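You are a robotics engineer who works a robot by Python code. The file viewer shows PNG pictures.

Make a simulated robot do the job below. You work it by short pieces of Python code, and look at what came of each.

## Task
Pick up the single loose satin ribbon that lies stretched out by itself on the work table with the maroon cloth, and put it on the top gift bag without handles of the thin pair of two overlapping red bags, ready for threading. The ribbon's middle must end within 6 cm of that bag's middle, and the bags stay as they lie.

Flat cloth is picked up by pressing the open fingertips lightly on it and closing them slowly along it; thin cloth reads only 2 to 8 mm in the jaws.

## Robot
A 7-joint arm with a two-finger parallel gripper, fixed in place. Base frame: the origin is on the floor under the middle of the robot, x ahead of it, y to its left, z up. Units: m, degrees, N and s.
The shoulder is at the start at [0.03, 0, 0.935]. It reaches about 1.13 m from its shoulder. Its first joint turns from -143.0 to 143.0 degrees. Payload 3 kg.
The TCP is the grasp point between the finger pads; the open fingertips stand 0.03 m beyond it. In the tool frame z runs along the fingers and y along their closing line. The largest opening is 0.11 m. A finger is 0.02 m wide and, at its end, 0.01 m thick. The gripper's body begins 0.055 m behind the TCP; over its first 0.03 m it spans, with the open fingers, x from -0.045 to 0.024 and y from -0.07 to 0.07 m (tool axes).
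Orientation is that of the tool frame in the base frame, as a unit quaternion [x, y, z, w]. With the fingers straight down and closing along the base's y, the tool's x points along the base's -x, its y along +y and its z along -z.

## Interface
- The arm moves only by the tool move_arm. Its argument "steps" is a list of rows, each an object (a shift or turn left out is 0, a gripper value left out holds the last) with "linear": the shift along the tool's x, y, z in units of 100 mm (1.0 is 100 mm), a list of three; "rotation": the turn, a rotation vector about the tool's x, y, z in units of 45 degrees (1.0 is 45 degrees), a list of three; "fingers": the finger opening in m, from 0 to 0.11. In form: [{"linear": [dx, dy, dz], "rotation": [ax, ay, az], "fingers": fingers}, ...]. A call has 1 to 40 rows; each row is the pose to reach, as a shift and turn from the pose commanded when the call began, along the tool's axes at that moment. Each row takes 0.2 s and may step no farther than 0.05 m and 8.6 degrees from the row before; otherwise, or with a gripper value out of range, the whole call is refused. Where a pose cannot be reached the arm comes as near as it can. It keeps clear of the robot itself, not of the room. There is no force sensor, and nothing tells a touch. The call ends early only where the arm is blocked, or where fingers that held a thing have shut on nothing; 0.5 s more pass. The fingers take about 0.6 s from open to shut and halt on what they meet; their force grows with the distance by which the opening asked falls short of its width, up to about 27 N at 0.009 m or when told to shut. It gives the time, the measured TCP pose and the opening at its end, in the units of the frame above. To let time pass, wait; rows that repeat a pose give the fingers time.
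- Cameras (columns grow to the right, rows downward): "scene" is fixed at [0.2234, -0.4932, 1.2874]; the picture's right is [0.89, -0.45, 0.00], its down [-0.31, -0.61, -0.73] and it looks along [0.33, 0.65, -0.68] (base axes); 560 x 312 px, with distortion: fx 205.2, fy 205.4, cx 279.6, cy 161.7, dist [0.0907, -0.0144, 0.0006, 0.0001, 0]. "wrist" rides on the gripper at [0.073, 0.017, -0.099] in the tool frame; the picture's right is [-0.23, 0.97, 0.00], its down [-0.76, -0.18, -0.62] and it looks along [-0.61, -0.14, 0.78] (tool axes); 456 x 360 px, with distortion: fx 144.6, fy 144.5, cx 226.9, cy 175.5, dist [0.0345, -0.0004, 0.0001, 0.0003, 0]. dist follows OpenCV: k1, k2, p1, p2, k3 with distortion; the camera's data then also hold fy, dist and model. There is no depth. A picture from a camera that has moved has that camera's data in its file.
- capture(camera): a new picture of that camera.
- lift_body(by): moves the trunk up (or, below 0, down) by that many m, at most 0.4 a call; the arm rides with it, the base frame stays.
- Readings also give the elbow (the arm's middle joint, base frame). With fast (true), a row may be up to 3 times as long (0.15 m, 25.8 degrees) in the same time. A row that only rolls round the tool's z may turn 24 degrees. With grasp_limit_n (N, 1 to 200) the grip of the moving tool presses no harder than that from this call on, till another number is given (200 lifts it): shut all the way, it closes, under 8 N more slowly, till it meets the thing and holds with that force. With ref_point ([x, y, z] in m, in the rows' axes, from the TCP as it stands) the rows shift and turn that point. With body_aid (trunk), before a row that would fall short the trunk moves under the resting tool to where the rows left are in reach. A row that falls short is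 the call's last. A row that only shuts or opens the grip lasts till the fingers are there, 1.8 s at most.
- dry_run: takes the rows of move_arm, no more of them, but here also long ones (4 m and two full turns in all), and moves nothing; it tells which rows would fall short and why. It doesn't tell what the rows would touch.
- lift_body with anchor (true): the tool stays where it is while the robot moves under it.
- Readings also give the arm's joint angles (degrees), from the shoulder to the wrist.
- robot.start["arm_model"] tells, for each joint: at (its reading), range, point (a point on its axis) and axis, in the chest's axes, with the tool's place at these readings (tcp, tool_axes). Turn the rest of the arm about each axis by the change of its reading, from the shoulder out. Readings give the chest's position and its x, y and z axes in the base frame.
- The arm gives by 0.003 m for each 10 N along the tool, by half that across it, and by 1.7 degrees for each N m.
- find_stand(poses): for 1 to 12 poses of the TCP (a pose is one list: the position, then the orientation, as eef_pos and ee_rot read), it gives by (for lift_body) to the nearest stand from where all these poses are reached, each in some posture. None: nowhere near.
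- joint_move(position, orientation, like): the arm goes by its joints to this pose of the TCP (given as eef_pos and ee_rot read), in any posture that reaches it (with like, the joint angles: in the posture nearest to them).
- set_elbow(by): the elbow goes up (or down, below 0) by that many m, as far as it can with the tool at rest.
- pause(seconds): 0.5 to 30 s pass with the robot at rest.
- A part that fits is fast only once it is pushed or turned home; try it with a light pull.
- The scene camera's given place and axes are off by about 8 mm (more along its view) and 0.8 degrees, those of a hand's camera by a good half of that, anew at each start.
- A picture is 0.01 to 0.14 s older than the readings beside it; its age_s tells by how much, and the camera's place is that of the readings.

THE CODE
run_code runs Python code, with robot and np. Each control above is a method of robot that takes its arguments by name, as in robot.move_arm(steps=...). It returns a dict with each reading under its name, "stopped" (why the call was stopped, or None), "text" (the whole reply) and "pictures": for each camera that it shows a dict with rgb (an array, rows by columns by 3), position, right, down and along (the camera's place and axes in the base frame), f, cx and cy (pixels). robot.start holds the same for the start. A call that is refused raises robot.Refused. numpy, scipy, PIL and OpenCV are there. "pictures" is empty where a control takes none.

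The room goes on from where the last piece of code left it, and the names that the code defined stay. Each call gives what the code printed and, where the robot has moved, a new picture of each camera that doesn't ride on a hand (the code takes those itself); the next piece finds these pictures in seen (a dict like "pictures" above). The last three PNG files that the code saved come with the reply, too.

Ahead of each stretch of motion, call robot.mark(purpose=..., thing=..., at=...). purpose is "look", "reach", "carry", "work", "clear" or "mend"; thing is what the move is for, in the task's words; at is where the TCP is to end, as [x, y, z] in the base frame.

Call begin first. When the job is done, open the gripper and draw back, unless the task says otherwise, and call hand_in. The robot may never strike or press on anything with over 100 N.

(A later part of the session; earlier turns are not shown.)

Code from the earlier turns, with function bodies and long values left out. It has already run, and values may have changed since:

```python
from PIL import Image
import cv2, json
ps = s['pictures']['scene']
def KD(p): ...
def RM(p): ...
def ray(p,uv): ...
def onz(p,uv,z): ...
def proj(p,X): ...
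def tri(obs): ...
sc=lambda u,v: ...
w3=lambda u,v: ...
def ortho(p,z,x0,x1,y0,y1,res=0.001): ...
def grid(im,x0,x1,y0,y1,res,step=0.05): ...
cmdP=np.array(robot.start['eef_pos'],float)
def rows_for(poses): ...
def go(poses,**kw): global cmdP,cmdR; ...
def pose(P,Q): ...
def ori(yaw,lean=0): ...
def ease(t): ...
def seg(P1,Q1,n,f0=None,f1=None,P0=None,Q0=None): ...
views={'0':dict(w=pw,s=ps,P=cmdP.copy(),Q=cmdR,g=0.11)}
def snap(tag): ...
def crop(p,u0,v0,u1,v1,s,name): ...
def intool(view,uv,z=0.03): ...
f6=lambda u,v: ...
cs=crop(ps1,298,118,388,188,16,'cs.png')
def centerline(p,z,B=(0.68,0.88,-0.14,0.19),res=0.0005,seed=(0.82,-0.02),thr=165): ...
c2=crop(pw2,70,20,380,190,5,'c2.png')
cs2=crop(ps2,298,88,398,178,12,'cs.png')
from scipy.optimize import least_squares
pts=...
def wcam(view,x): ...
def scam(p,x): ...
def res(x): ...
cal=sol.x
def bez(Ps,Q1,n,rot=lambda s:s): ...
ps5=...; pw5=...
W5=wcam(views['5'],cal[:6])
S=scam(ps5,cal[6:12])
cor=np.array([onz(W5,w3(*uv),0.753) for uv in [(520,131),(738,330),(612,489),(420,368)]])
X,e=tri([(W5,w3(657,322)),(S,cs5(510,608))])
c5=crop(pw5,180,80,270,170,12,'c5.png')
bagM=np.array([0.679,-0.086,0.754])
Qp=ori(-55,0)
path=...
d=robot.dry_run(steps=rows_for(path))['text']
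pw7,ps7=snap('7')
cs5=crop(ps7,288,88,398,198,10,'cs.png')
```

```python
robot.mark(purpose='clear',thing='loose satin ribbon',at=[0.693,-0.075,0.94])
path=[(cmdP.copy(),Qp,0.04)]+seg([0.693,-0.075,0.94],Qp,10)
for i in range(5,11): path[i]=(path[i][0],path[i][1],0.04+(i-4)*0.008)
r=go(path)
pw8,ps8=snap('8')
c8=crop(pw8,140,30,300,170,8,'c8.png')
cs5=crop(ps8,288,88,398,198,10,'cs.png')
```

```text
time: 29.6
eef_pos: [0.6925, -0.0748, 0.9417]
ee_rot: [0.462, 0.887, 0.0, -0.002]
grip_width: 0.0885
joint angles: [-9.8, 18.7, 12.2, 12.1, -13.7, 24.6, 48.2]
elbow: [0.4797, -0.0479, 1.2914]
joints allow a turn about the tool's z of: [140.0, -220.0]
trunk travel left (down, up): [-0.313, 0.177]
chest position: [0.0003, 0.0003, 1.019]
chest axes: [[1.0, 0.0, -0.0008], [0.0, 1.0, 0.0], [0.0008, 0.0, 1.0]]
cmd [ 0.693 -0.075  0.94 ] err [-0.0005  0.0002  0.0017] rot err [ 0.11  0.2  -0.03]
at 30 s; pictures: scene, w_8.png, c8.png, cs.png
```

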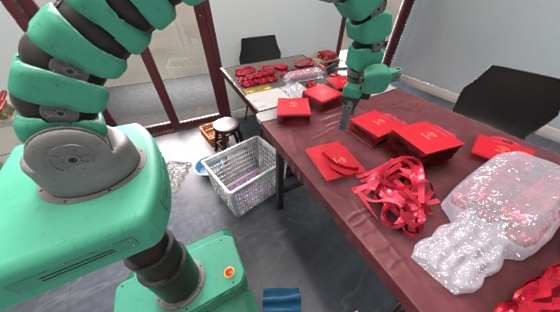

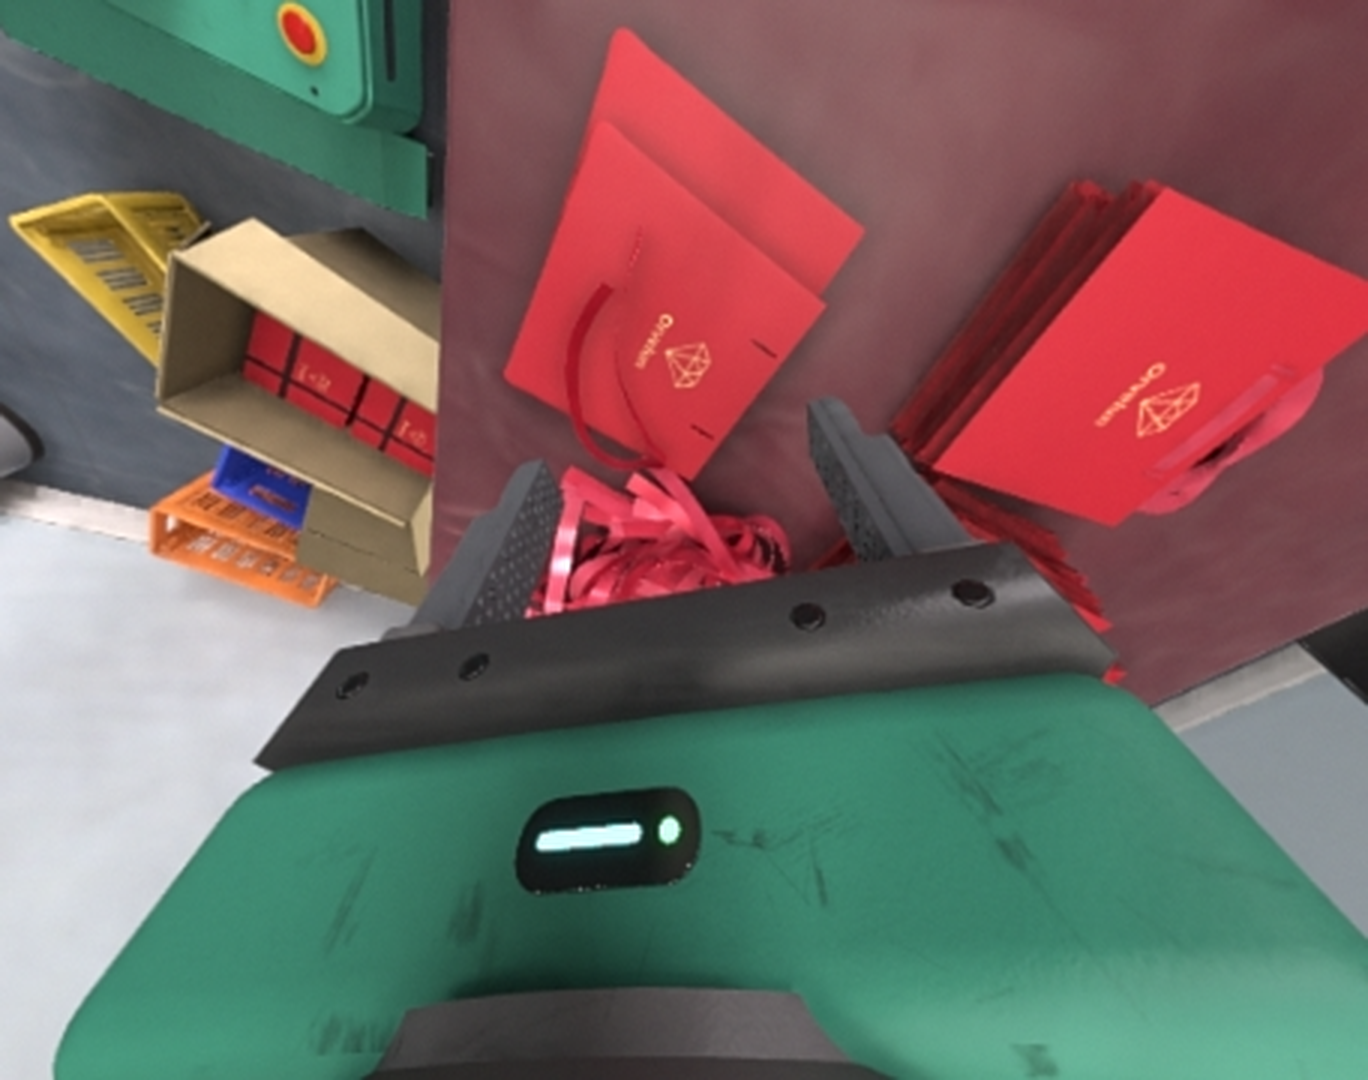

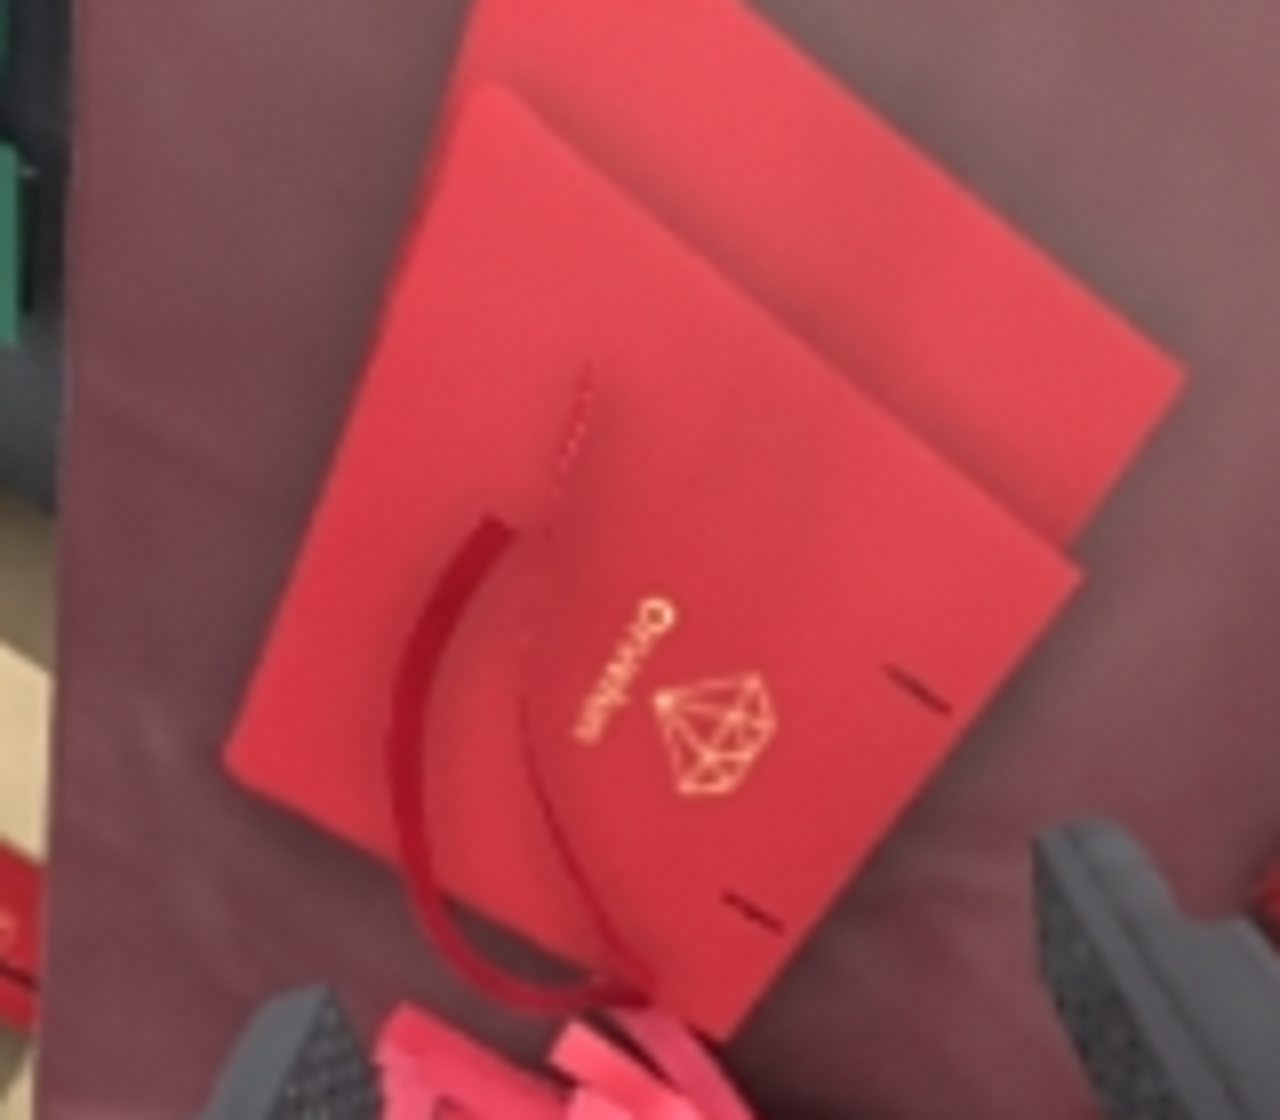

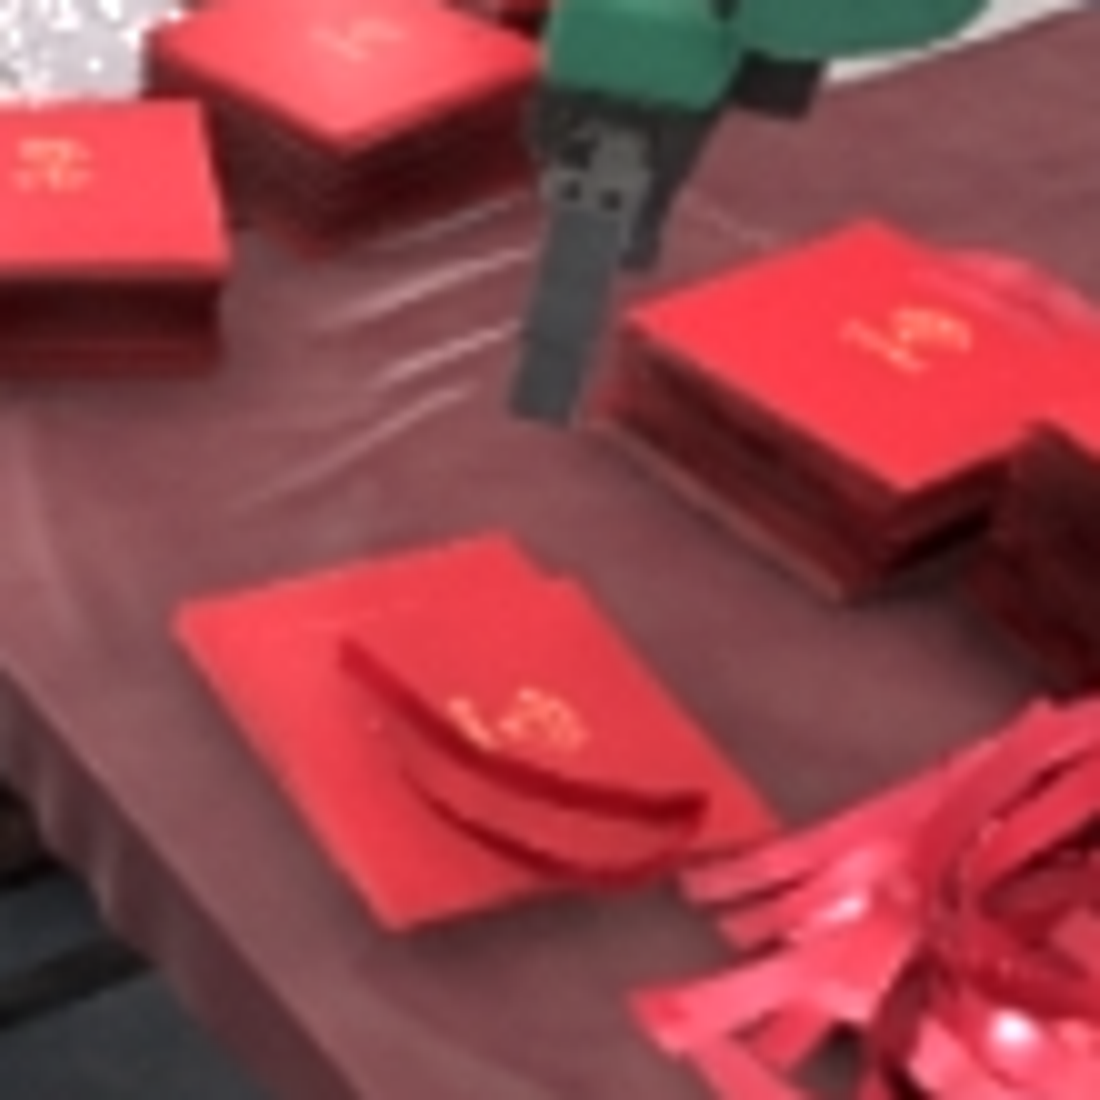

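```python
import time; time.sleep(2.5)
pw9,ps9=snap('9')
c9=crop(pw9,160,60,280,170,11,'c8.png')
cs9=crop(ps9,300,135,380,190,18,'cs.png')
W9=wcam(views['9'],cal[:6]); S=scam(ps9,cal[6:12])
B=(0.55,0.80,-0.23,0.05); rs=0.0002
im=grid(ortho(W9,0.757,*B,res=rs),*B,rs,0.02)
cv2.circle(im,(int((B[3]-bagM[1])/rs),int((B[1]-bagM[0])/rs)),int(0.06/rs),(0,255,0),1)
Image.fromarray(im).save('o_w.png')
```

```text
at 30 s; pictures: c8.png, cs.png, o_w.png
```

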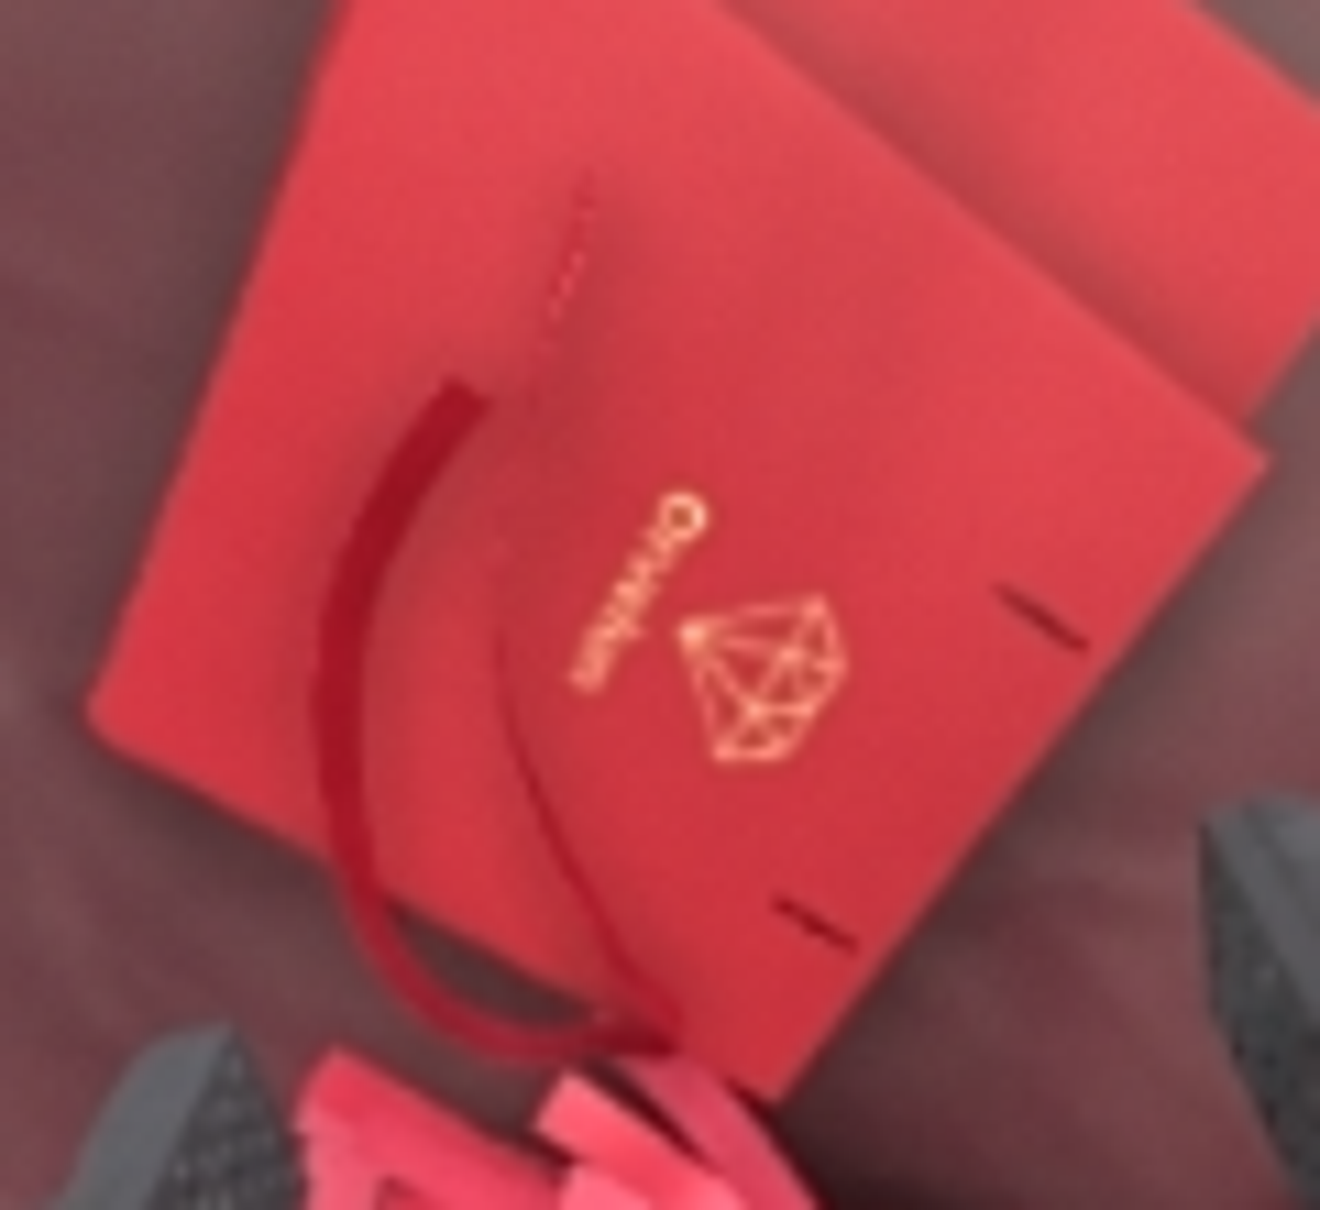

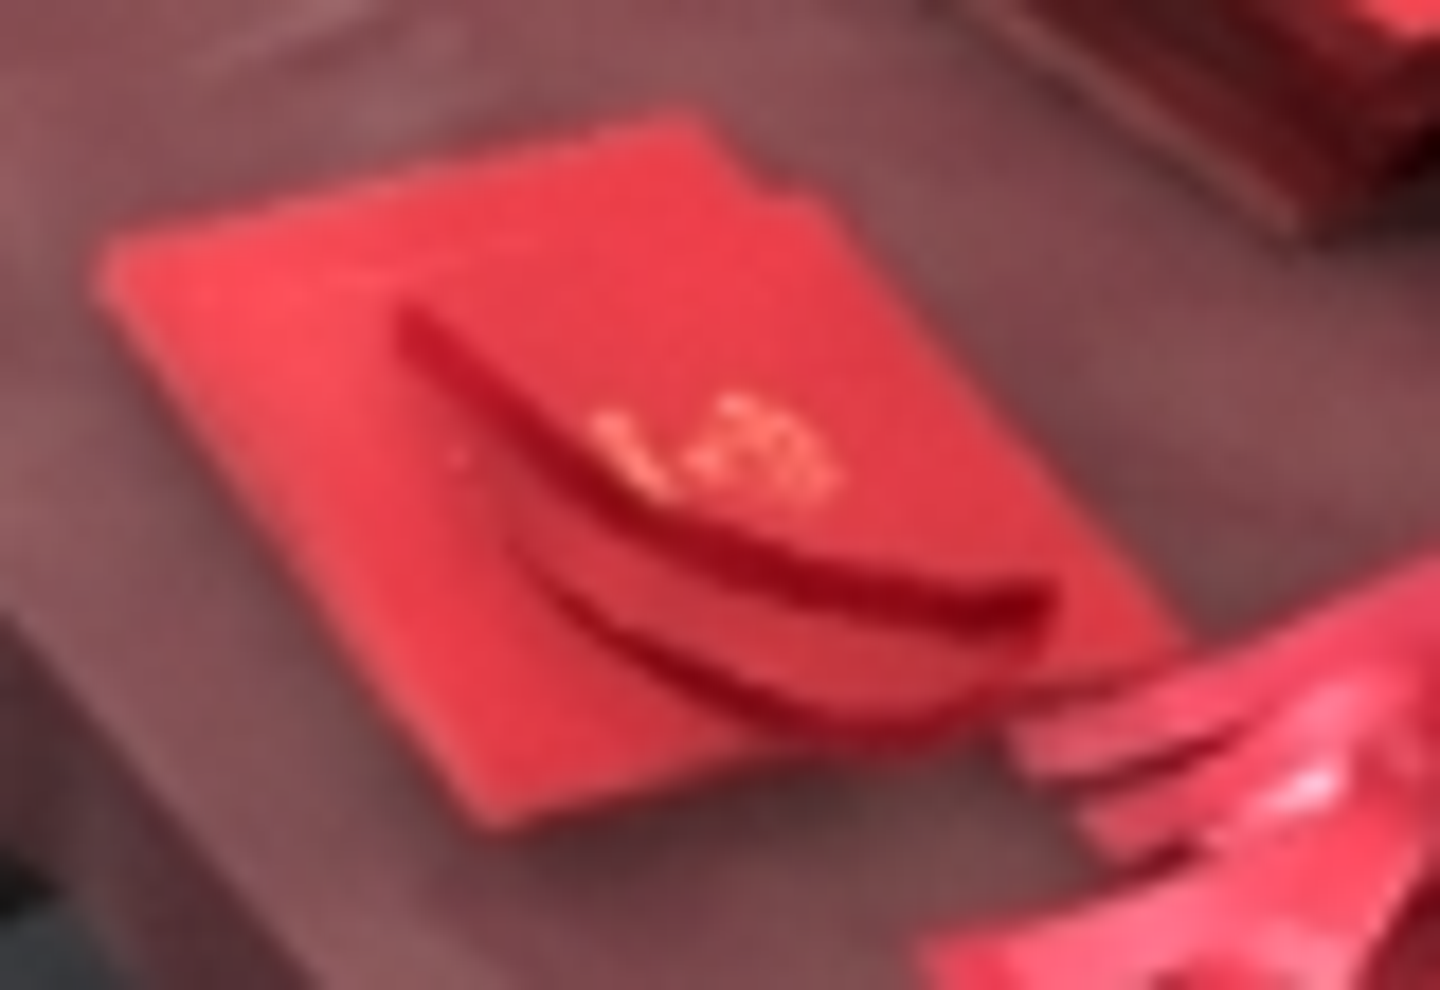

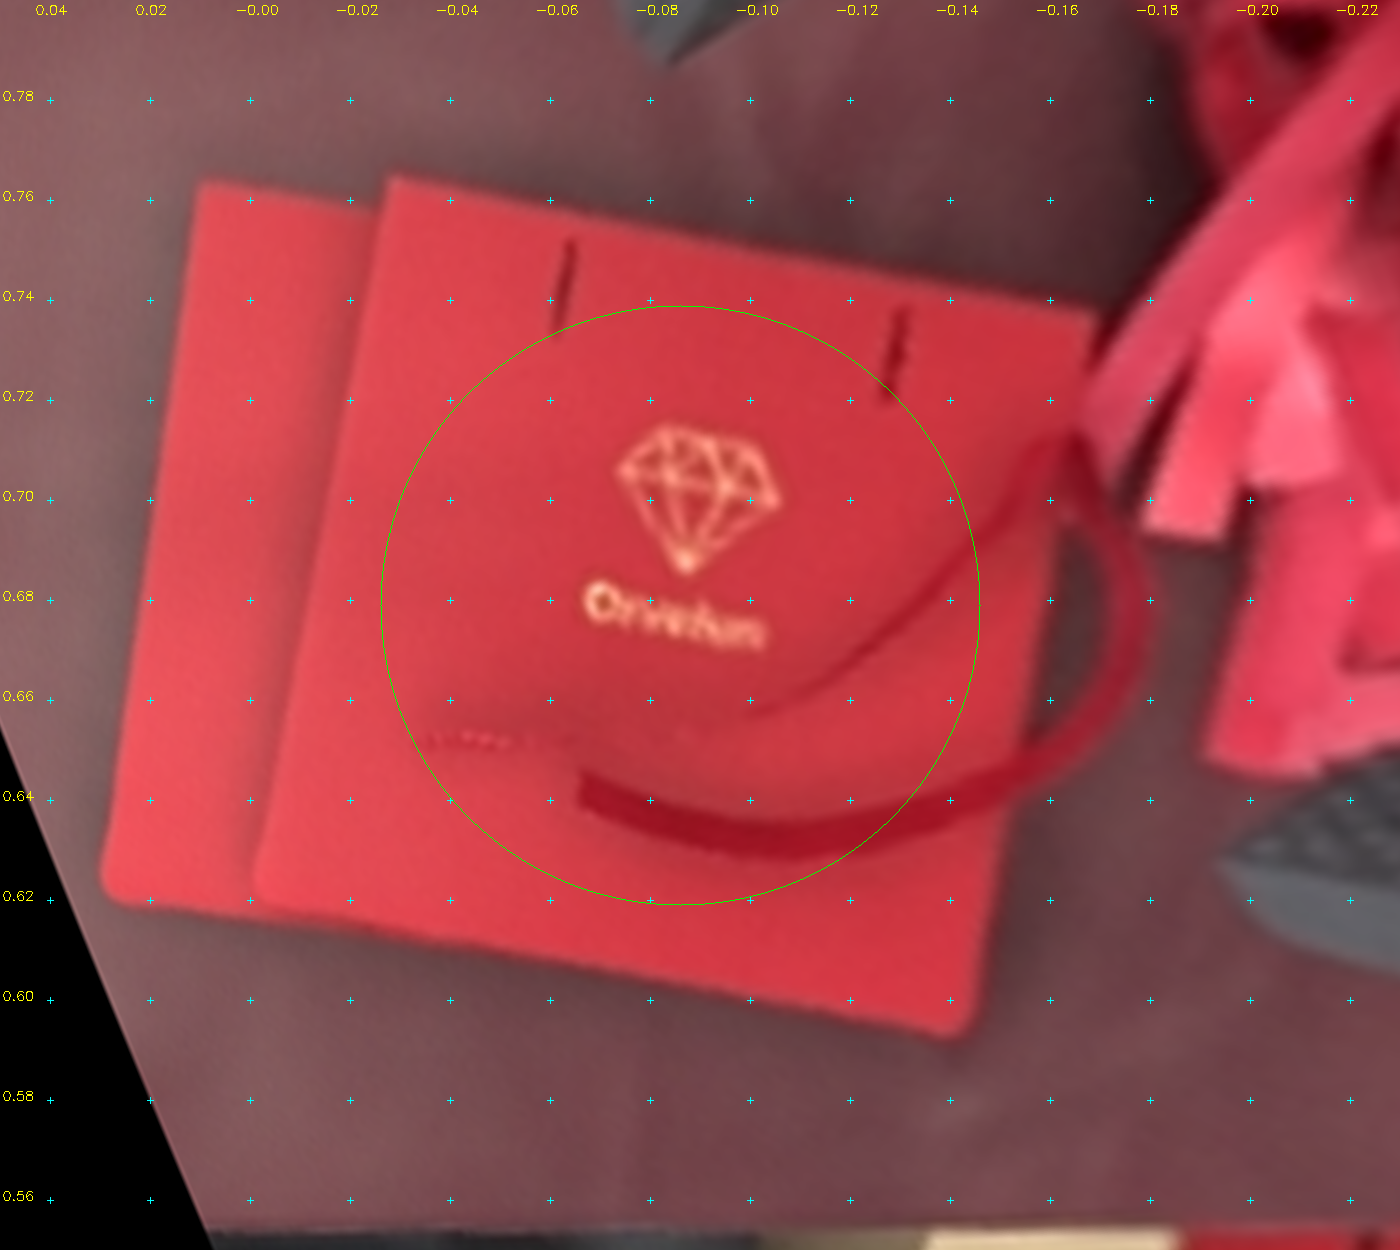

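```python
Wc={k:wcam(views[k],cal[:6]) for k in views}
c6_=lambda u,v:(130+u/7-.5,60+v/7-.5); c7_=lambda u,v:(130+u/7-.5,80+v/7-.5)
for n,o in {'O':[('6',c6_(712,392)),('7',c7_(632,381)),('9',c9(682,514))],
 'tip':[('6',c6_(708,486)),('9',c9(680,630)),('5',c5(185,478))],
 'slitA':[('6',c6_(991,450)),('7',c7_(975,449)),('9',c9(1000,585)),('2',c2(93,83)),('3',w3(130,58))],
 'slitB':[('6',c6_(1070,510)),('7',c7_(1069,512)),('9',c9(1088,650)),('2',c2(138,255)),('3',w3(186,199))],
 'farL':[('6',c6_(1257,343)),('7',c7_(1304,325)),('9',c9(1270,460)),('2',c2(400,386))],
 'nearR':[('6',c6_(180,565)),('7',w3(388,486)),('9',c9(84,720))]}.items():
    X,e=tri([(Wc[k],uv) for k,uv in o]); X2,e2=tri([(views[k]['w'],uv) for k,uv in o]); print(n,X.round(4),np.round(e,4),X2.round(4),np.round(e2,4))
# lower edges of both legs from the scene camera, and wrist outlines at two heights
print('inner lower (scene)',[onz(S,cs9(*uv),0.754).round(3)[:2] for uv in [(398,352),(520,455),(640,540),(800,605),(960,640),(1045,625)]])
print('inner upper (scene)',[onz(S,cs9(*uv),0.767).round(3)[:2] for uv in [(410,298),(530,405),(660,505),(810,555),(960,585),(1058,575)]])
for z in (0.754,0.767):
    print('inner wrist',z,[onz(Wc['9'],c9(*uv),z).round(3)[:2] for uv in [(590,180),(530,400),(497,600),(520,760),(580,890),(670,1010)]])
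print('outer wrist out',[onz(Wc['9'],c9(*uv),0.765).round(3)[:2] for uv in [(448,375),(350,520),(312,700),(335,900),(430,1030),(550,1065)]])
print('outer wrist in',[onz(Wc['9'],c9(*uv),0.754).round(3)[:2] for uv in [(492,402),(400,540),(362,700),(385,895),(450,995),(550,1025)]])
print('outer lower scene',[onz(S,cs9(*uv),0.754).round(3)[:2] for uv in [(500,535),(570,620),(700,705),(860,755),(990,715)]])
```

```text
O [ 0.6802 -0.0732  0.7447] [0.0005 0.0004 0.0003] [ 0.6805 -0.0725  0.7401] [0.0004 0.0003 0.0007]
tip [ 0.6853 -0.0885  0.7513] [0.0003 0.0008 0.0005] [ 0.686  -0.0881  0.7463] [0.0005 0.0011 0.0006]
slitA [ 0.7368 -0.0638  0.7464] [0.0026 0.0016 0.0016 0.0024 0.0031] [ 0.7355 -0.0615  0.7477] [0.0023 0.002  0.0011 0.0019 0.0024]
slitB [ 0.7576 -0.0678  0.7459] [0.0018 0.0013 0.0022 0.0022 0.0029] [ 0.756  -0.0655  0.7473] [0.0014 0.0016 0.0009 0.0015 0.0019]
farL [ 0.7703 -0.0293  0.7451] [0.0015 0.0011 0.0016 0.0034] [ 0.7686 -0.0275  0.7471] [0.0013 0.0015 0.0005 0.0027]
nearR [ 0.5902 -0.1464  0.7477] [0.0001 0.0001 0.0001] [ 0.5906 -0.1441  0.7467] [0.0003 0.0005 0.0007]
inner lower (scene) [array([ 0.655, -0.033]), array([ 0.658, -0.072]), array([ 0.664, -0.103]), array([ 0.681, -0.133]), array([ 0.702, -0.155]), array([ 0.72 , -0.159])]
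inner upper (scene) [array([ 0.658, -0.031]), array([ 0.659, -0.071]), array([ 0.664, -0.107]), array([ 0.681, -0.132]), array([ 0.701, -0.152]), array([ 0.72 , -0.158])]
inner wrist 0.754 [array([ 0.651, -0.034]), array([ 0.651, -0.064]), array([ 0.655, -0.095]), array([ 0.666, -0.121]), array([ 0.685, -0.141]), array([ 0.71 , -0.158])]
inner wrist 0.767 [array([ 0.652, -0.032]), array([ 0.652, -0.062]), array([ 0.655, -0.091]), array([ 0.667, -0.115]), array([ 0.684, -0.134]), array([ 0.708, -0.152])]
outer wrist out [array([ 0.639, -0.064]), array([ 0.63 , -0.089]), array([ 0.63, -0.12]), array([ 0.642, -0.155]), array([ 0.666, -0.175]), array([ 0.69 , -0.173])]
outer wrist in [array([ 0.646, -0.067]), array([ 0.637, -0.092]), array([ 0.637, -0.121]), array([ 0.65 , -0.156]), array([ 0.667, -0.172]), array([ 0.688, -0.171])]
outer lower scene [array([ 0.64 , -0.089]), array([ 0.637, -0.116]), array([ 0.645, -0.146]), array([ 0.664, -0.17 ]), array([ 0.693, -0.173])]
at 30 s; pictures: none, as the robot has not moved
```

```python
Qm=ori(-78,0)
path=seg([0.648,-0.114,0.81],Qm,9,0.088,0.056)
d=robot.dry_run(steps=rows_for(path+[([0.648,-0.114,0.778],Qm,None)]))['text']; print(d)
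if d.startswith('every'):
    robot.mark(purpose='mend',thing='loose satin ribbon',at=[0.648,-0.114,0.782])
    r=go(path)
    pwa,psa=snap('a')
    ca=crop(pwa,140,50,340,220,7,'c8.png')
    csa=crop(psa,288,98,418,208,10,'cs.png')
```

```text
every row is in reach
time: 31.9
eef_pos: [0.6481, -0.1126, 0.8113]
ee_rot: [0.629, 0.777, 0.001, 0.001]
grip_width: 0.057
joint angles: [-9.7, 20.0, 17.2, 16.2, -21.0, 17.5, 69.9]
elbow: [0.479, -0.0874, 1.2166]
joints allow a turn about the tool's z of: [100.0, -240.0]
trunk travel left (down, up): [-0.313, 0.177]
chest position: [0.001, 0.0003, 1.0189]
chest axes: [[1.0, 0.0, -0.0008], [0.0, 1.0, 0.0001], [0.0008, -0.0001, 1.0]]
cmd [ 0.648 -0.114  0.81 ] err [0.0001 0.0014 0.0013] rot err [ 0.02 -0.16  0.02]
at 32 s; pictures: scene, w_a.png, c8.png, cs.png
```

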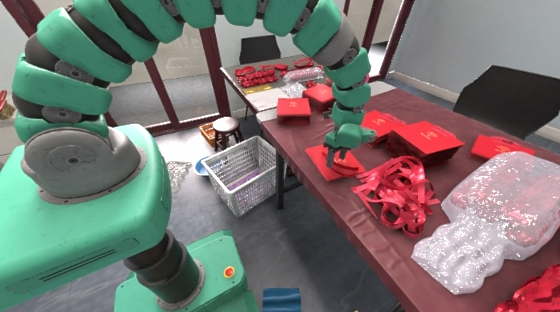

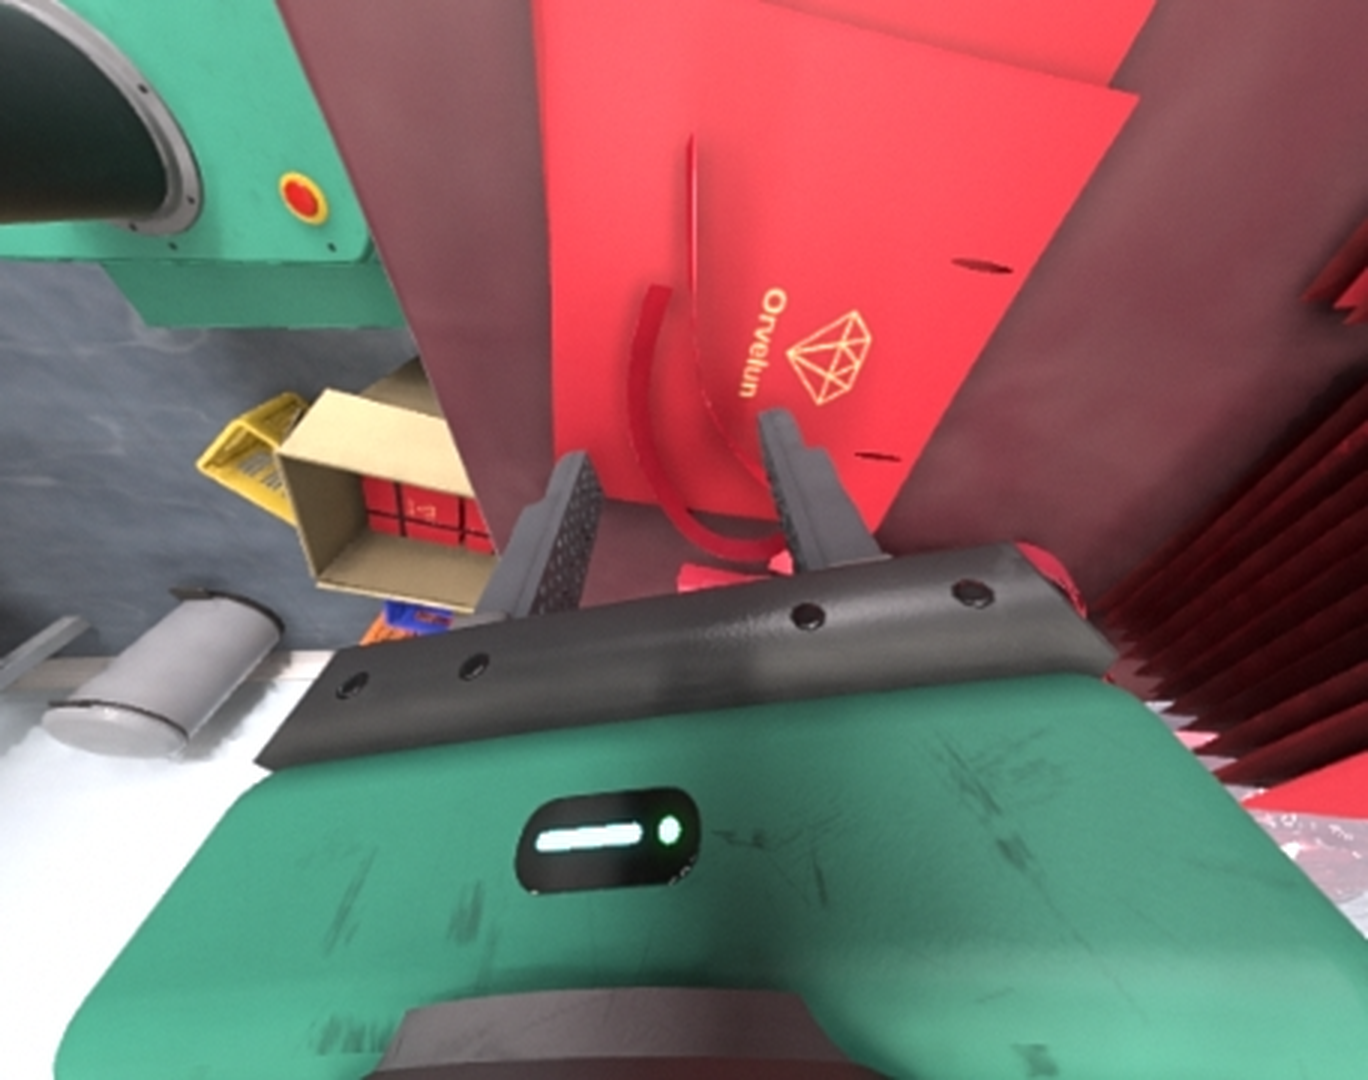

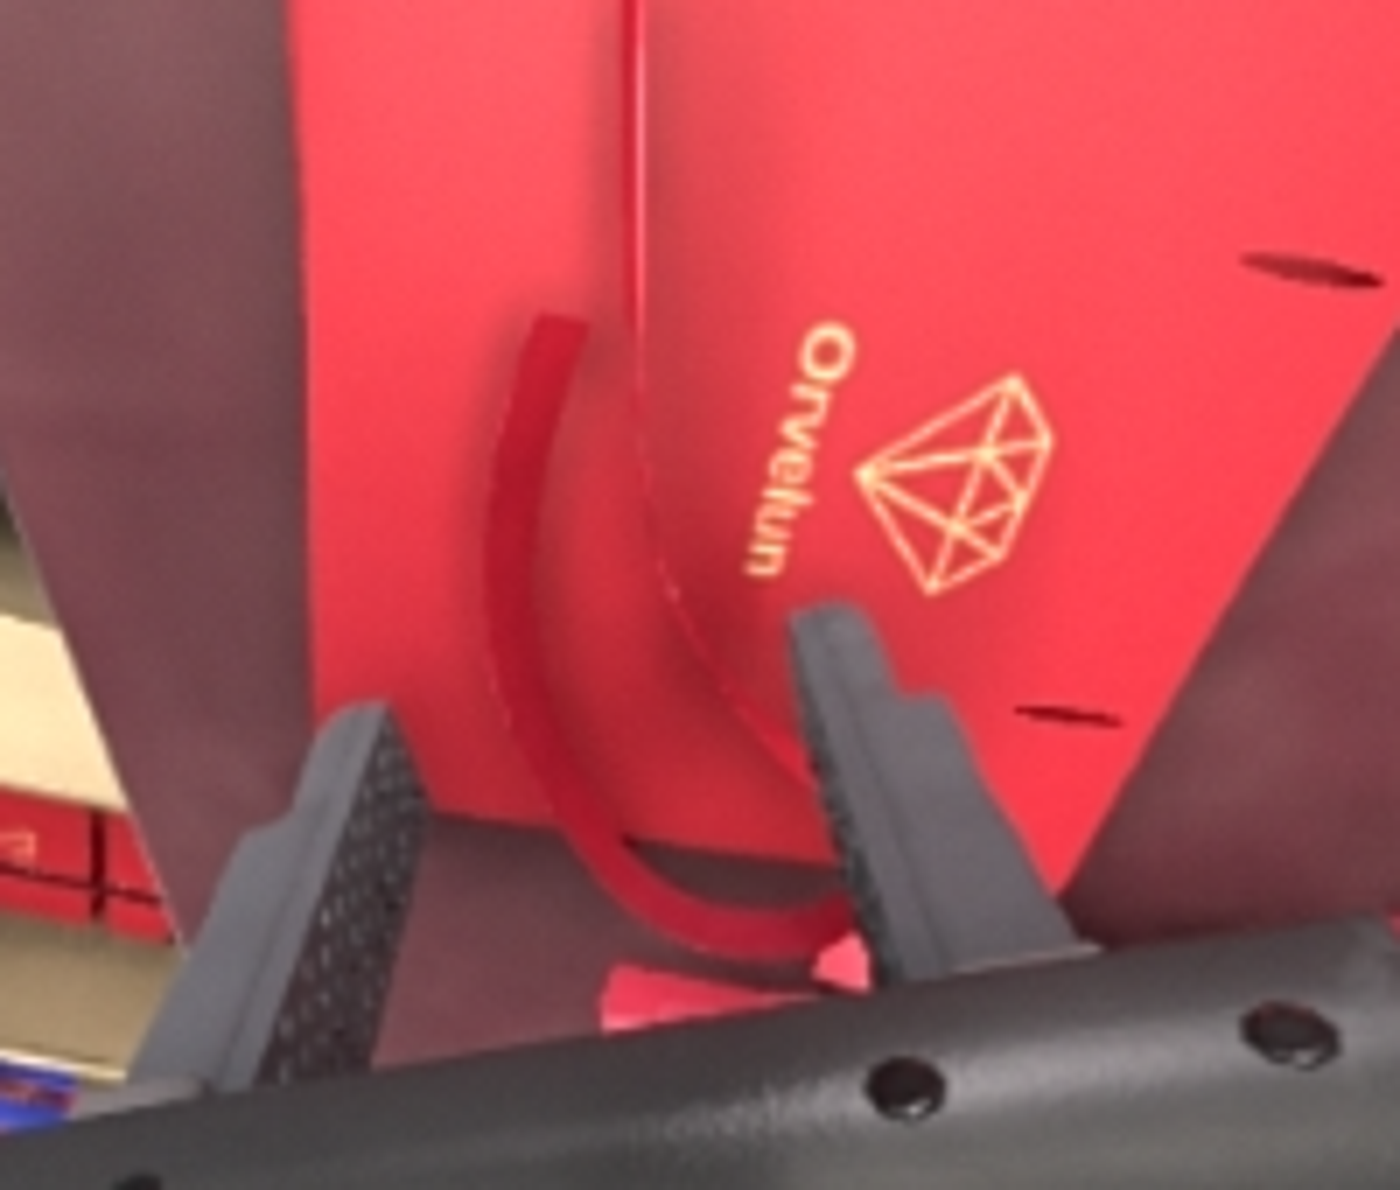

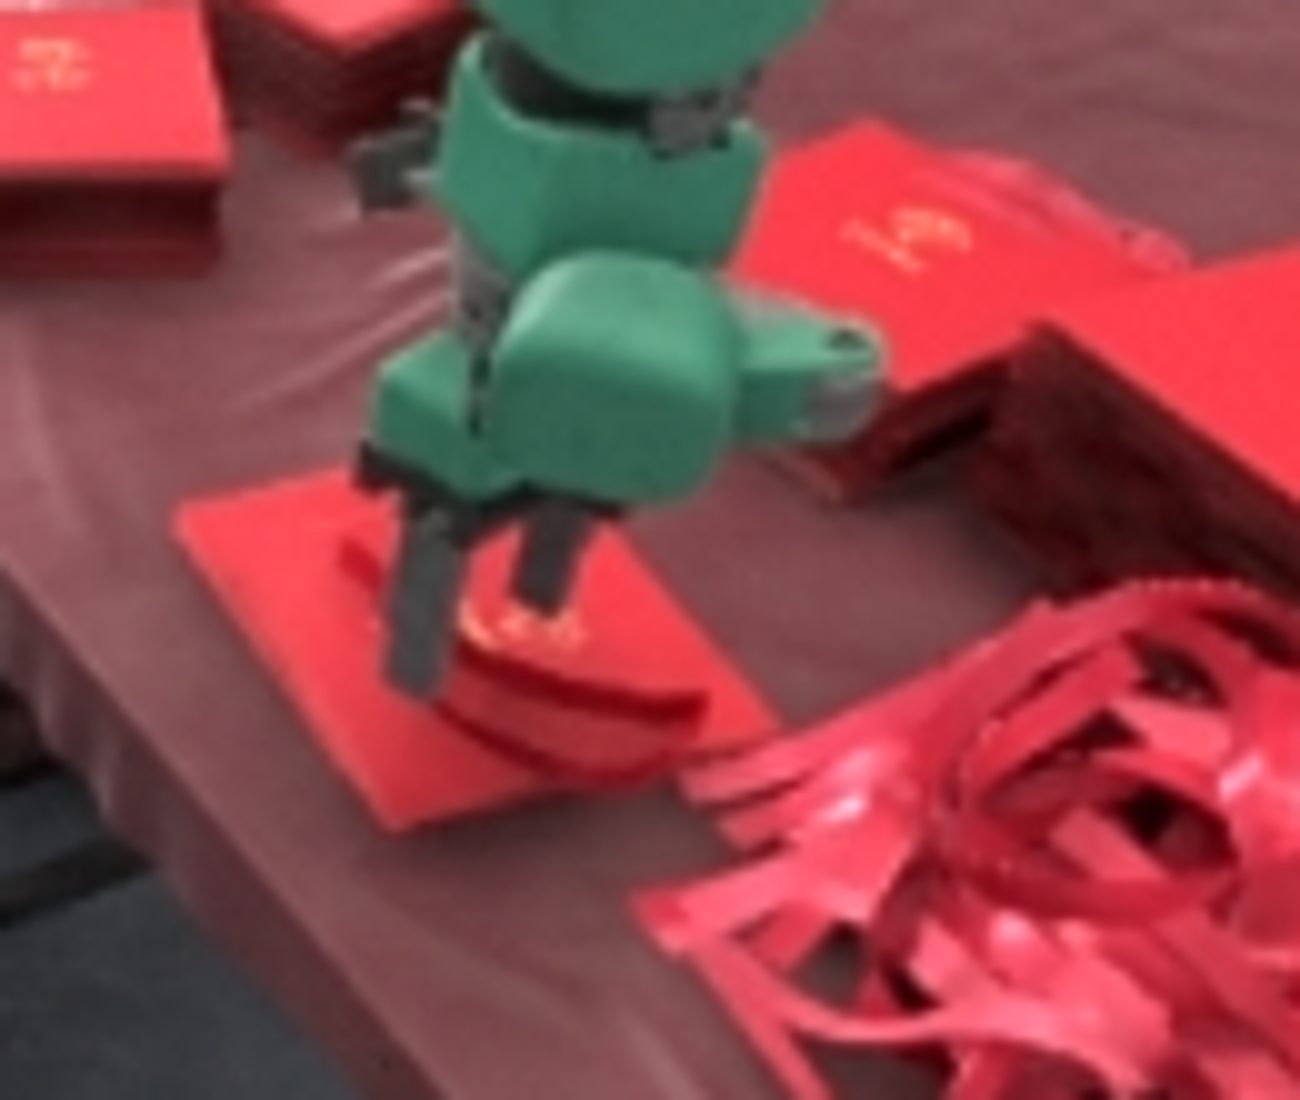

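```python
pts['slitA']+=[('6',c6_(991,450)),('7',c7_(975,449)),('9',c9(1000,585)),('3',w3(130,58)),('a',ca(1240,259))]
pts['slitB']+=[('6',c6_(1070,510)),('7',c7_(1069,512)),('9',c9(1088,650)),('3',w3(186,199)),('a',ca(1385,282))]
pts['topfarL']+=[('6',c6_(1257,343)),('7',c7_(1304,325)),('9',c9(1270,460)),('a',w3(1140,95))]
pts['logo']+=[('6',c6_(708,486)),('9',c9(680,630)),('5',c5(185,478)),('a',ca(856,474))]
pts['O']=[('6',c6_(712,392)),('7',c7_(632,381)),('9',c9(682,514)),('a',ca(826,350))]
pts['oe_in']=[('9',c9(492,402)),('a',ca(588,322))]
pts['oe_out']=[('9',c9(448,375)),('a',ca(538,312))]
pts['slitC']=[('9',c9(815,925)),('a',ca(1070,716))]
names=list(pts)
X0=np.array([tri([(ps if v=='s' else views[v]['w'],uv) for v,uv in pts[k]])[0] for k in names])
vs=list('01235679a')
def res2(x):
    out=[x[:3]/0.003,x[3:6]/np.radians(0.3),x[6:9]/0.006,x[9:12]/np.radians(0.5),[(x[12]-0.009)/0.002]]
    dv=x[13:13+6*len(vs)].reshape(-1,6); out+=[dv[:,:3].ravel()/0.0007,dv[:,3:].ravel()/np.radians(0.15)]
    cams={v:scam(wcam(views[v],x[:6]),d) for v,d in zip(vs,dv)}; cams['s']=scam(ps,x[6:12])
    X=x[13+6*len(vs):].reshape(-1,3)
    for k,P in zip(names,X):
        for v,uv in pts[k]: out.append((proj(cams[v],P)[0]-uv)/(0.6 if v in 's0' else 0.4))
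        if k in('R1','R2','L1','L2'): out.append([(P[2]-0.7395)/0.0015])
    w=x[12]; V=views['0']; c=wcam(V,x[:6])
    for t,uv in [((w,-.055,.03),(370,241)),((-w,-.055,.03),(412,322)),((w,.055,.03),(1028,100)),((-w,.055,.03),(1028,205))]:
        out.append((proj(c,V['P']+V['Q'].apply(t))[0]-f6(*uv))/0.8)
    V=views['2']
    for t,uv in [((0,.029,.03),(433,479)),((0,-.029,.03),(592,541))]:
        out.append((proj(cams['s'],V['P']+V['Q'].apply(t))[0]-cs2(*uv))/0.5)
    return np.concatenate(out)
sol=least_squares(res2,np.r_[cal[:13],np.zeros(6*len(vs)),X0.ravel()],x_scale=0.003,loss='soft_l1')
cal2=sol.x; sd=np.sqrt(np.diag(np.linalg.inv(sol.jac.T@sol.jac))); n0=13+6*len(vs)
print(cal2[:13].round(4),sol.cost,len(sol.fun))
for k,P,s_ in zip(names,cal2[n0:].reshape(-1,3),sd[n0:].reshape(-1,3)): print(k,P.round(4),s_.round(4))
B=(0.58,0.76,-0.21,0.0); rs=0.00015
im=grid(ortho(wcam(views['a'],cal2[:6]),0.757,*B,res=rs),*B,rs,0.02)
Pg=np.array([0.648,-0.113,0.783])
for sg in (1,-1):
    c=[Pg+Qm.apply([a,sg*b,0.03]) for a,b in [(.009,.028),(.009,.036),(-.009,.036),(-.009,.028)]]
    cv2.polylines(im,[np.array([[(B[3]-p[1])/rs,(B[1]-p[0])/rs] for p in c]).astype('i4')],True,(0,255,0),2)
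Image.fromarray(im).save('o_w.png')
```

```text
[-0.0013  0.0016 -0.0026  0.0002 -0.0004  0.0071  0.0017 -0.0018 -0.0024
  0.0004  0.0007 -0.0148  0.0091] 21.70922400912128 205
R1 [ 0.8449 -0.1229  0.7394] [0.0015 0.0019 0.0015]
R2 [ 0.859  -0.1164  0.7394] [0.0017 0.0018 0.0015]
L1 [0.7143 0.1652 0.7394] [0.0009 0.0012 0.0012]
L2 [0.7265 0.1728 0.7398] [0.0009 0.0013 0.0012]
endR [ 0.8526 -0.1205  0.7384] [0.0022 0.0025 0.003 ]
endL [0.7204 0.1688 0.7399] [0.0009 0.0015 0.0018]
lowfar [0.7705 0.0125 0.7476] [0.0013 0.0009 0.0035]
topfarL [ 0.7706 -0.0279  0.7494] [0.0009 0.0008 0.0019]
topfarR [ 0.7411 -0.1748  0.7499] [0.001  0.0022 0.0023]
slitA [ 0.7365 -0.0618  0.7498] [0.0007 0.0009 0.0018]
slitB [ 0.757  -0.0655  0.7495] [0.0008 0.0009 0.0018]
logo [ 0.6884 -0.0881  0.7496] [0.0007 0.0011 0.0023]
lownear [0.6173 0.0367 0.7418] [0.0021 0.0026 0.0028]
topnearR [ 0.5919 -0.1473  0.7482] [0.0021 0.0027 0.0027]
O [ 0.6818 -0.0708  0.7498] [0.0007 0.0012 0.0034]
oe_in [ 0.6478 -0.0655  0.7545] [0.0009 0.0033 0.0172]
oe_out [ 0.6418 -0.062   0.7673] [0.0016 0.0035 0.0194]
slitC [ 0.7328 -0.1323  0.7489] [0.0018 0.0023 0.0042]
at 32 s; pictures: o_w.png
```

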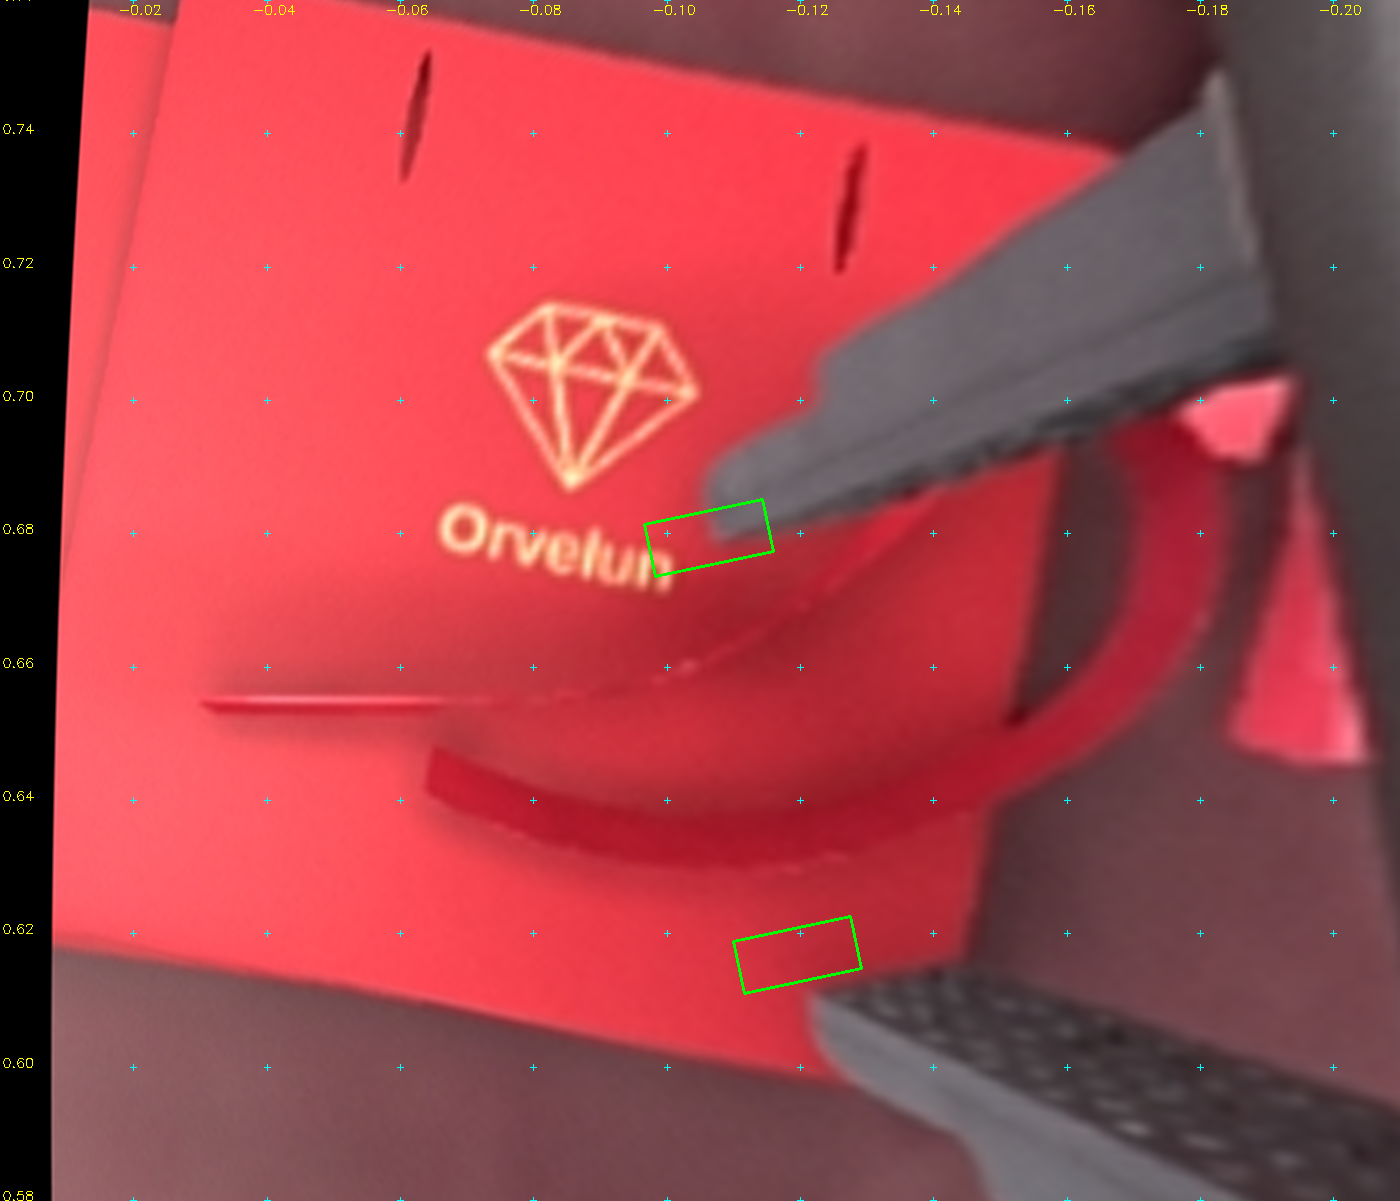

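```python
robot.mark(purpose='mend',thing='loose satin ribbon',at=[0.648,-0.114,0.7825])
path=seg([0.648,-0.114,0.7825],Qm,4)+[([0.648,-0.114,0.7825],Qm,0.0)]
r=go(path,grasp_limit_n=7)
pwb,psb=snap('b')
ca=crop(pwb,140,40,340,220,7,'c8.png')
csa=crop(psb,288,98,418,208,10,'cs.png')
```

```text
time: 36.7
eef_pos: [0.6485, -0.1113, 0.7829]
ee_rot: [0.629, 0.777, 0.0, 0.002]
grip_width: 0.0029
joint angles: [-10.0, 21.0, 17.5, 16.1, -19.9, 16.6, 69.1]
elbow: [0.4854, -0.0855, 1.1981]
joints allow a turn about the tool's z of: [110.0, -240.0]
trunk travel left (down, up): [-0.313, 0.177]
chest position: [0.001, 0.0003, 1.0189]
chest axes: [[1.0, 0.0, -0.0007], [0.0, 1.0, 0.0], [0.0007, 0.0, 1.0]]
cmd [ 0.648  -0.114   0.7825] err [0.0005 0.0027 0.0004] rot err [-0.14 -0.18  0.02]
at 37 s; pictures: scene, w_b.png, c8.png, cs.png
```

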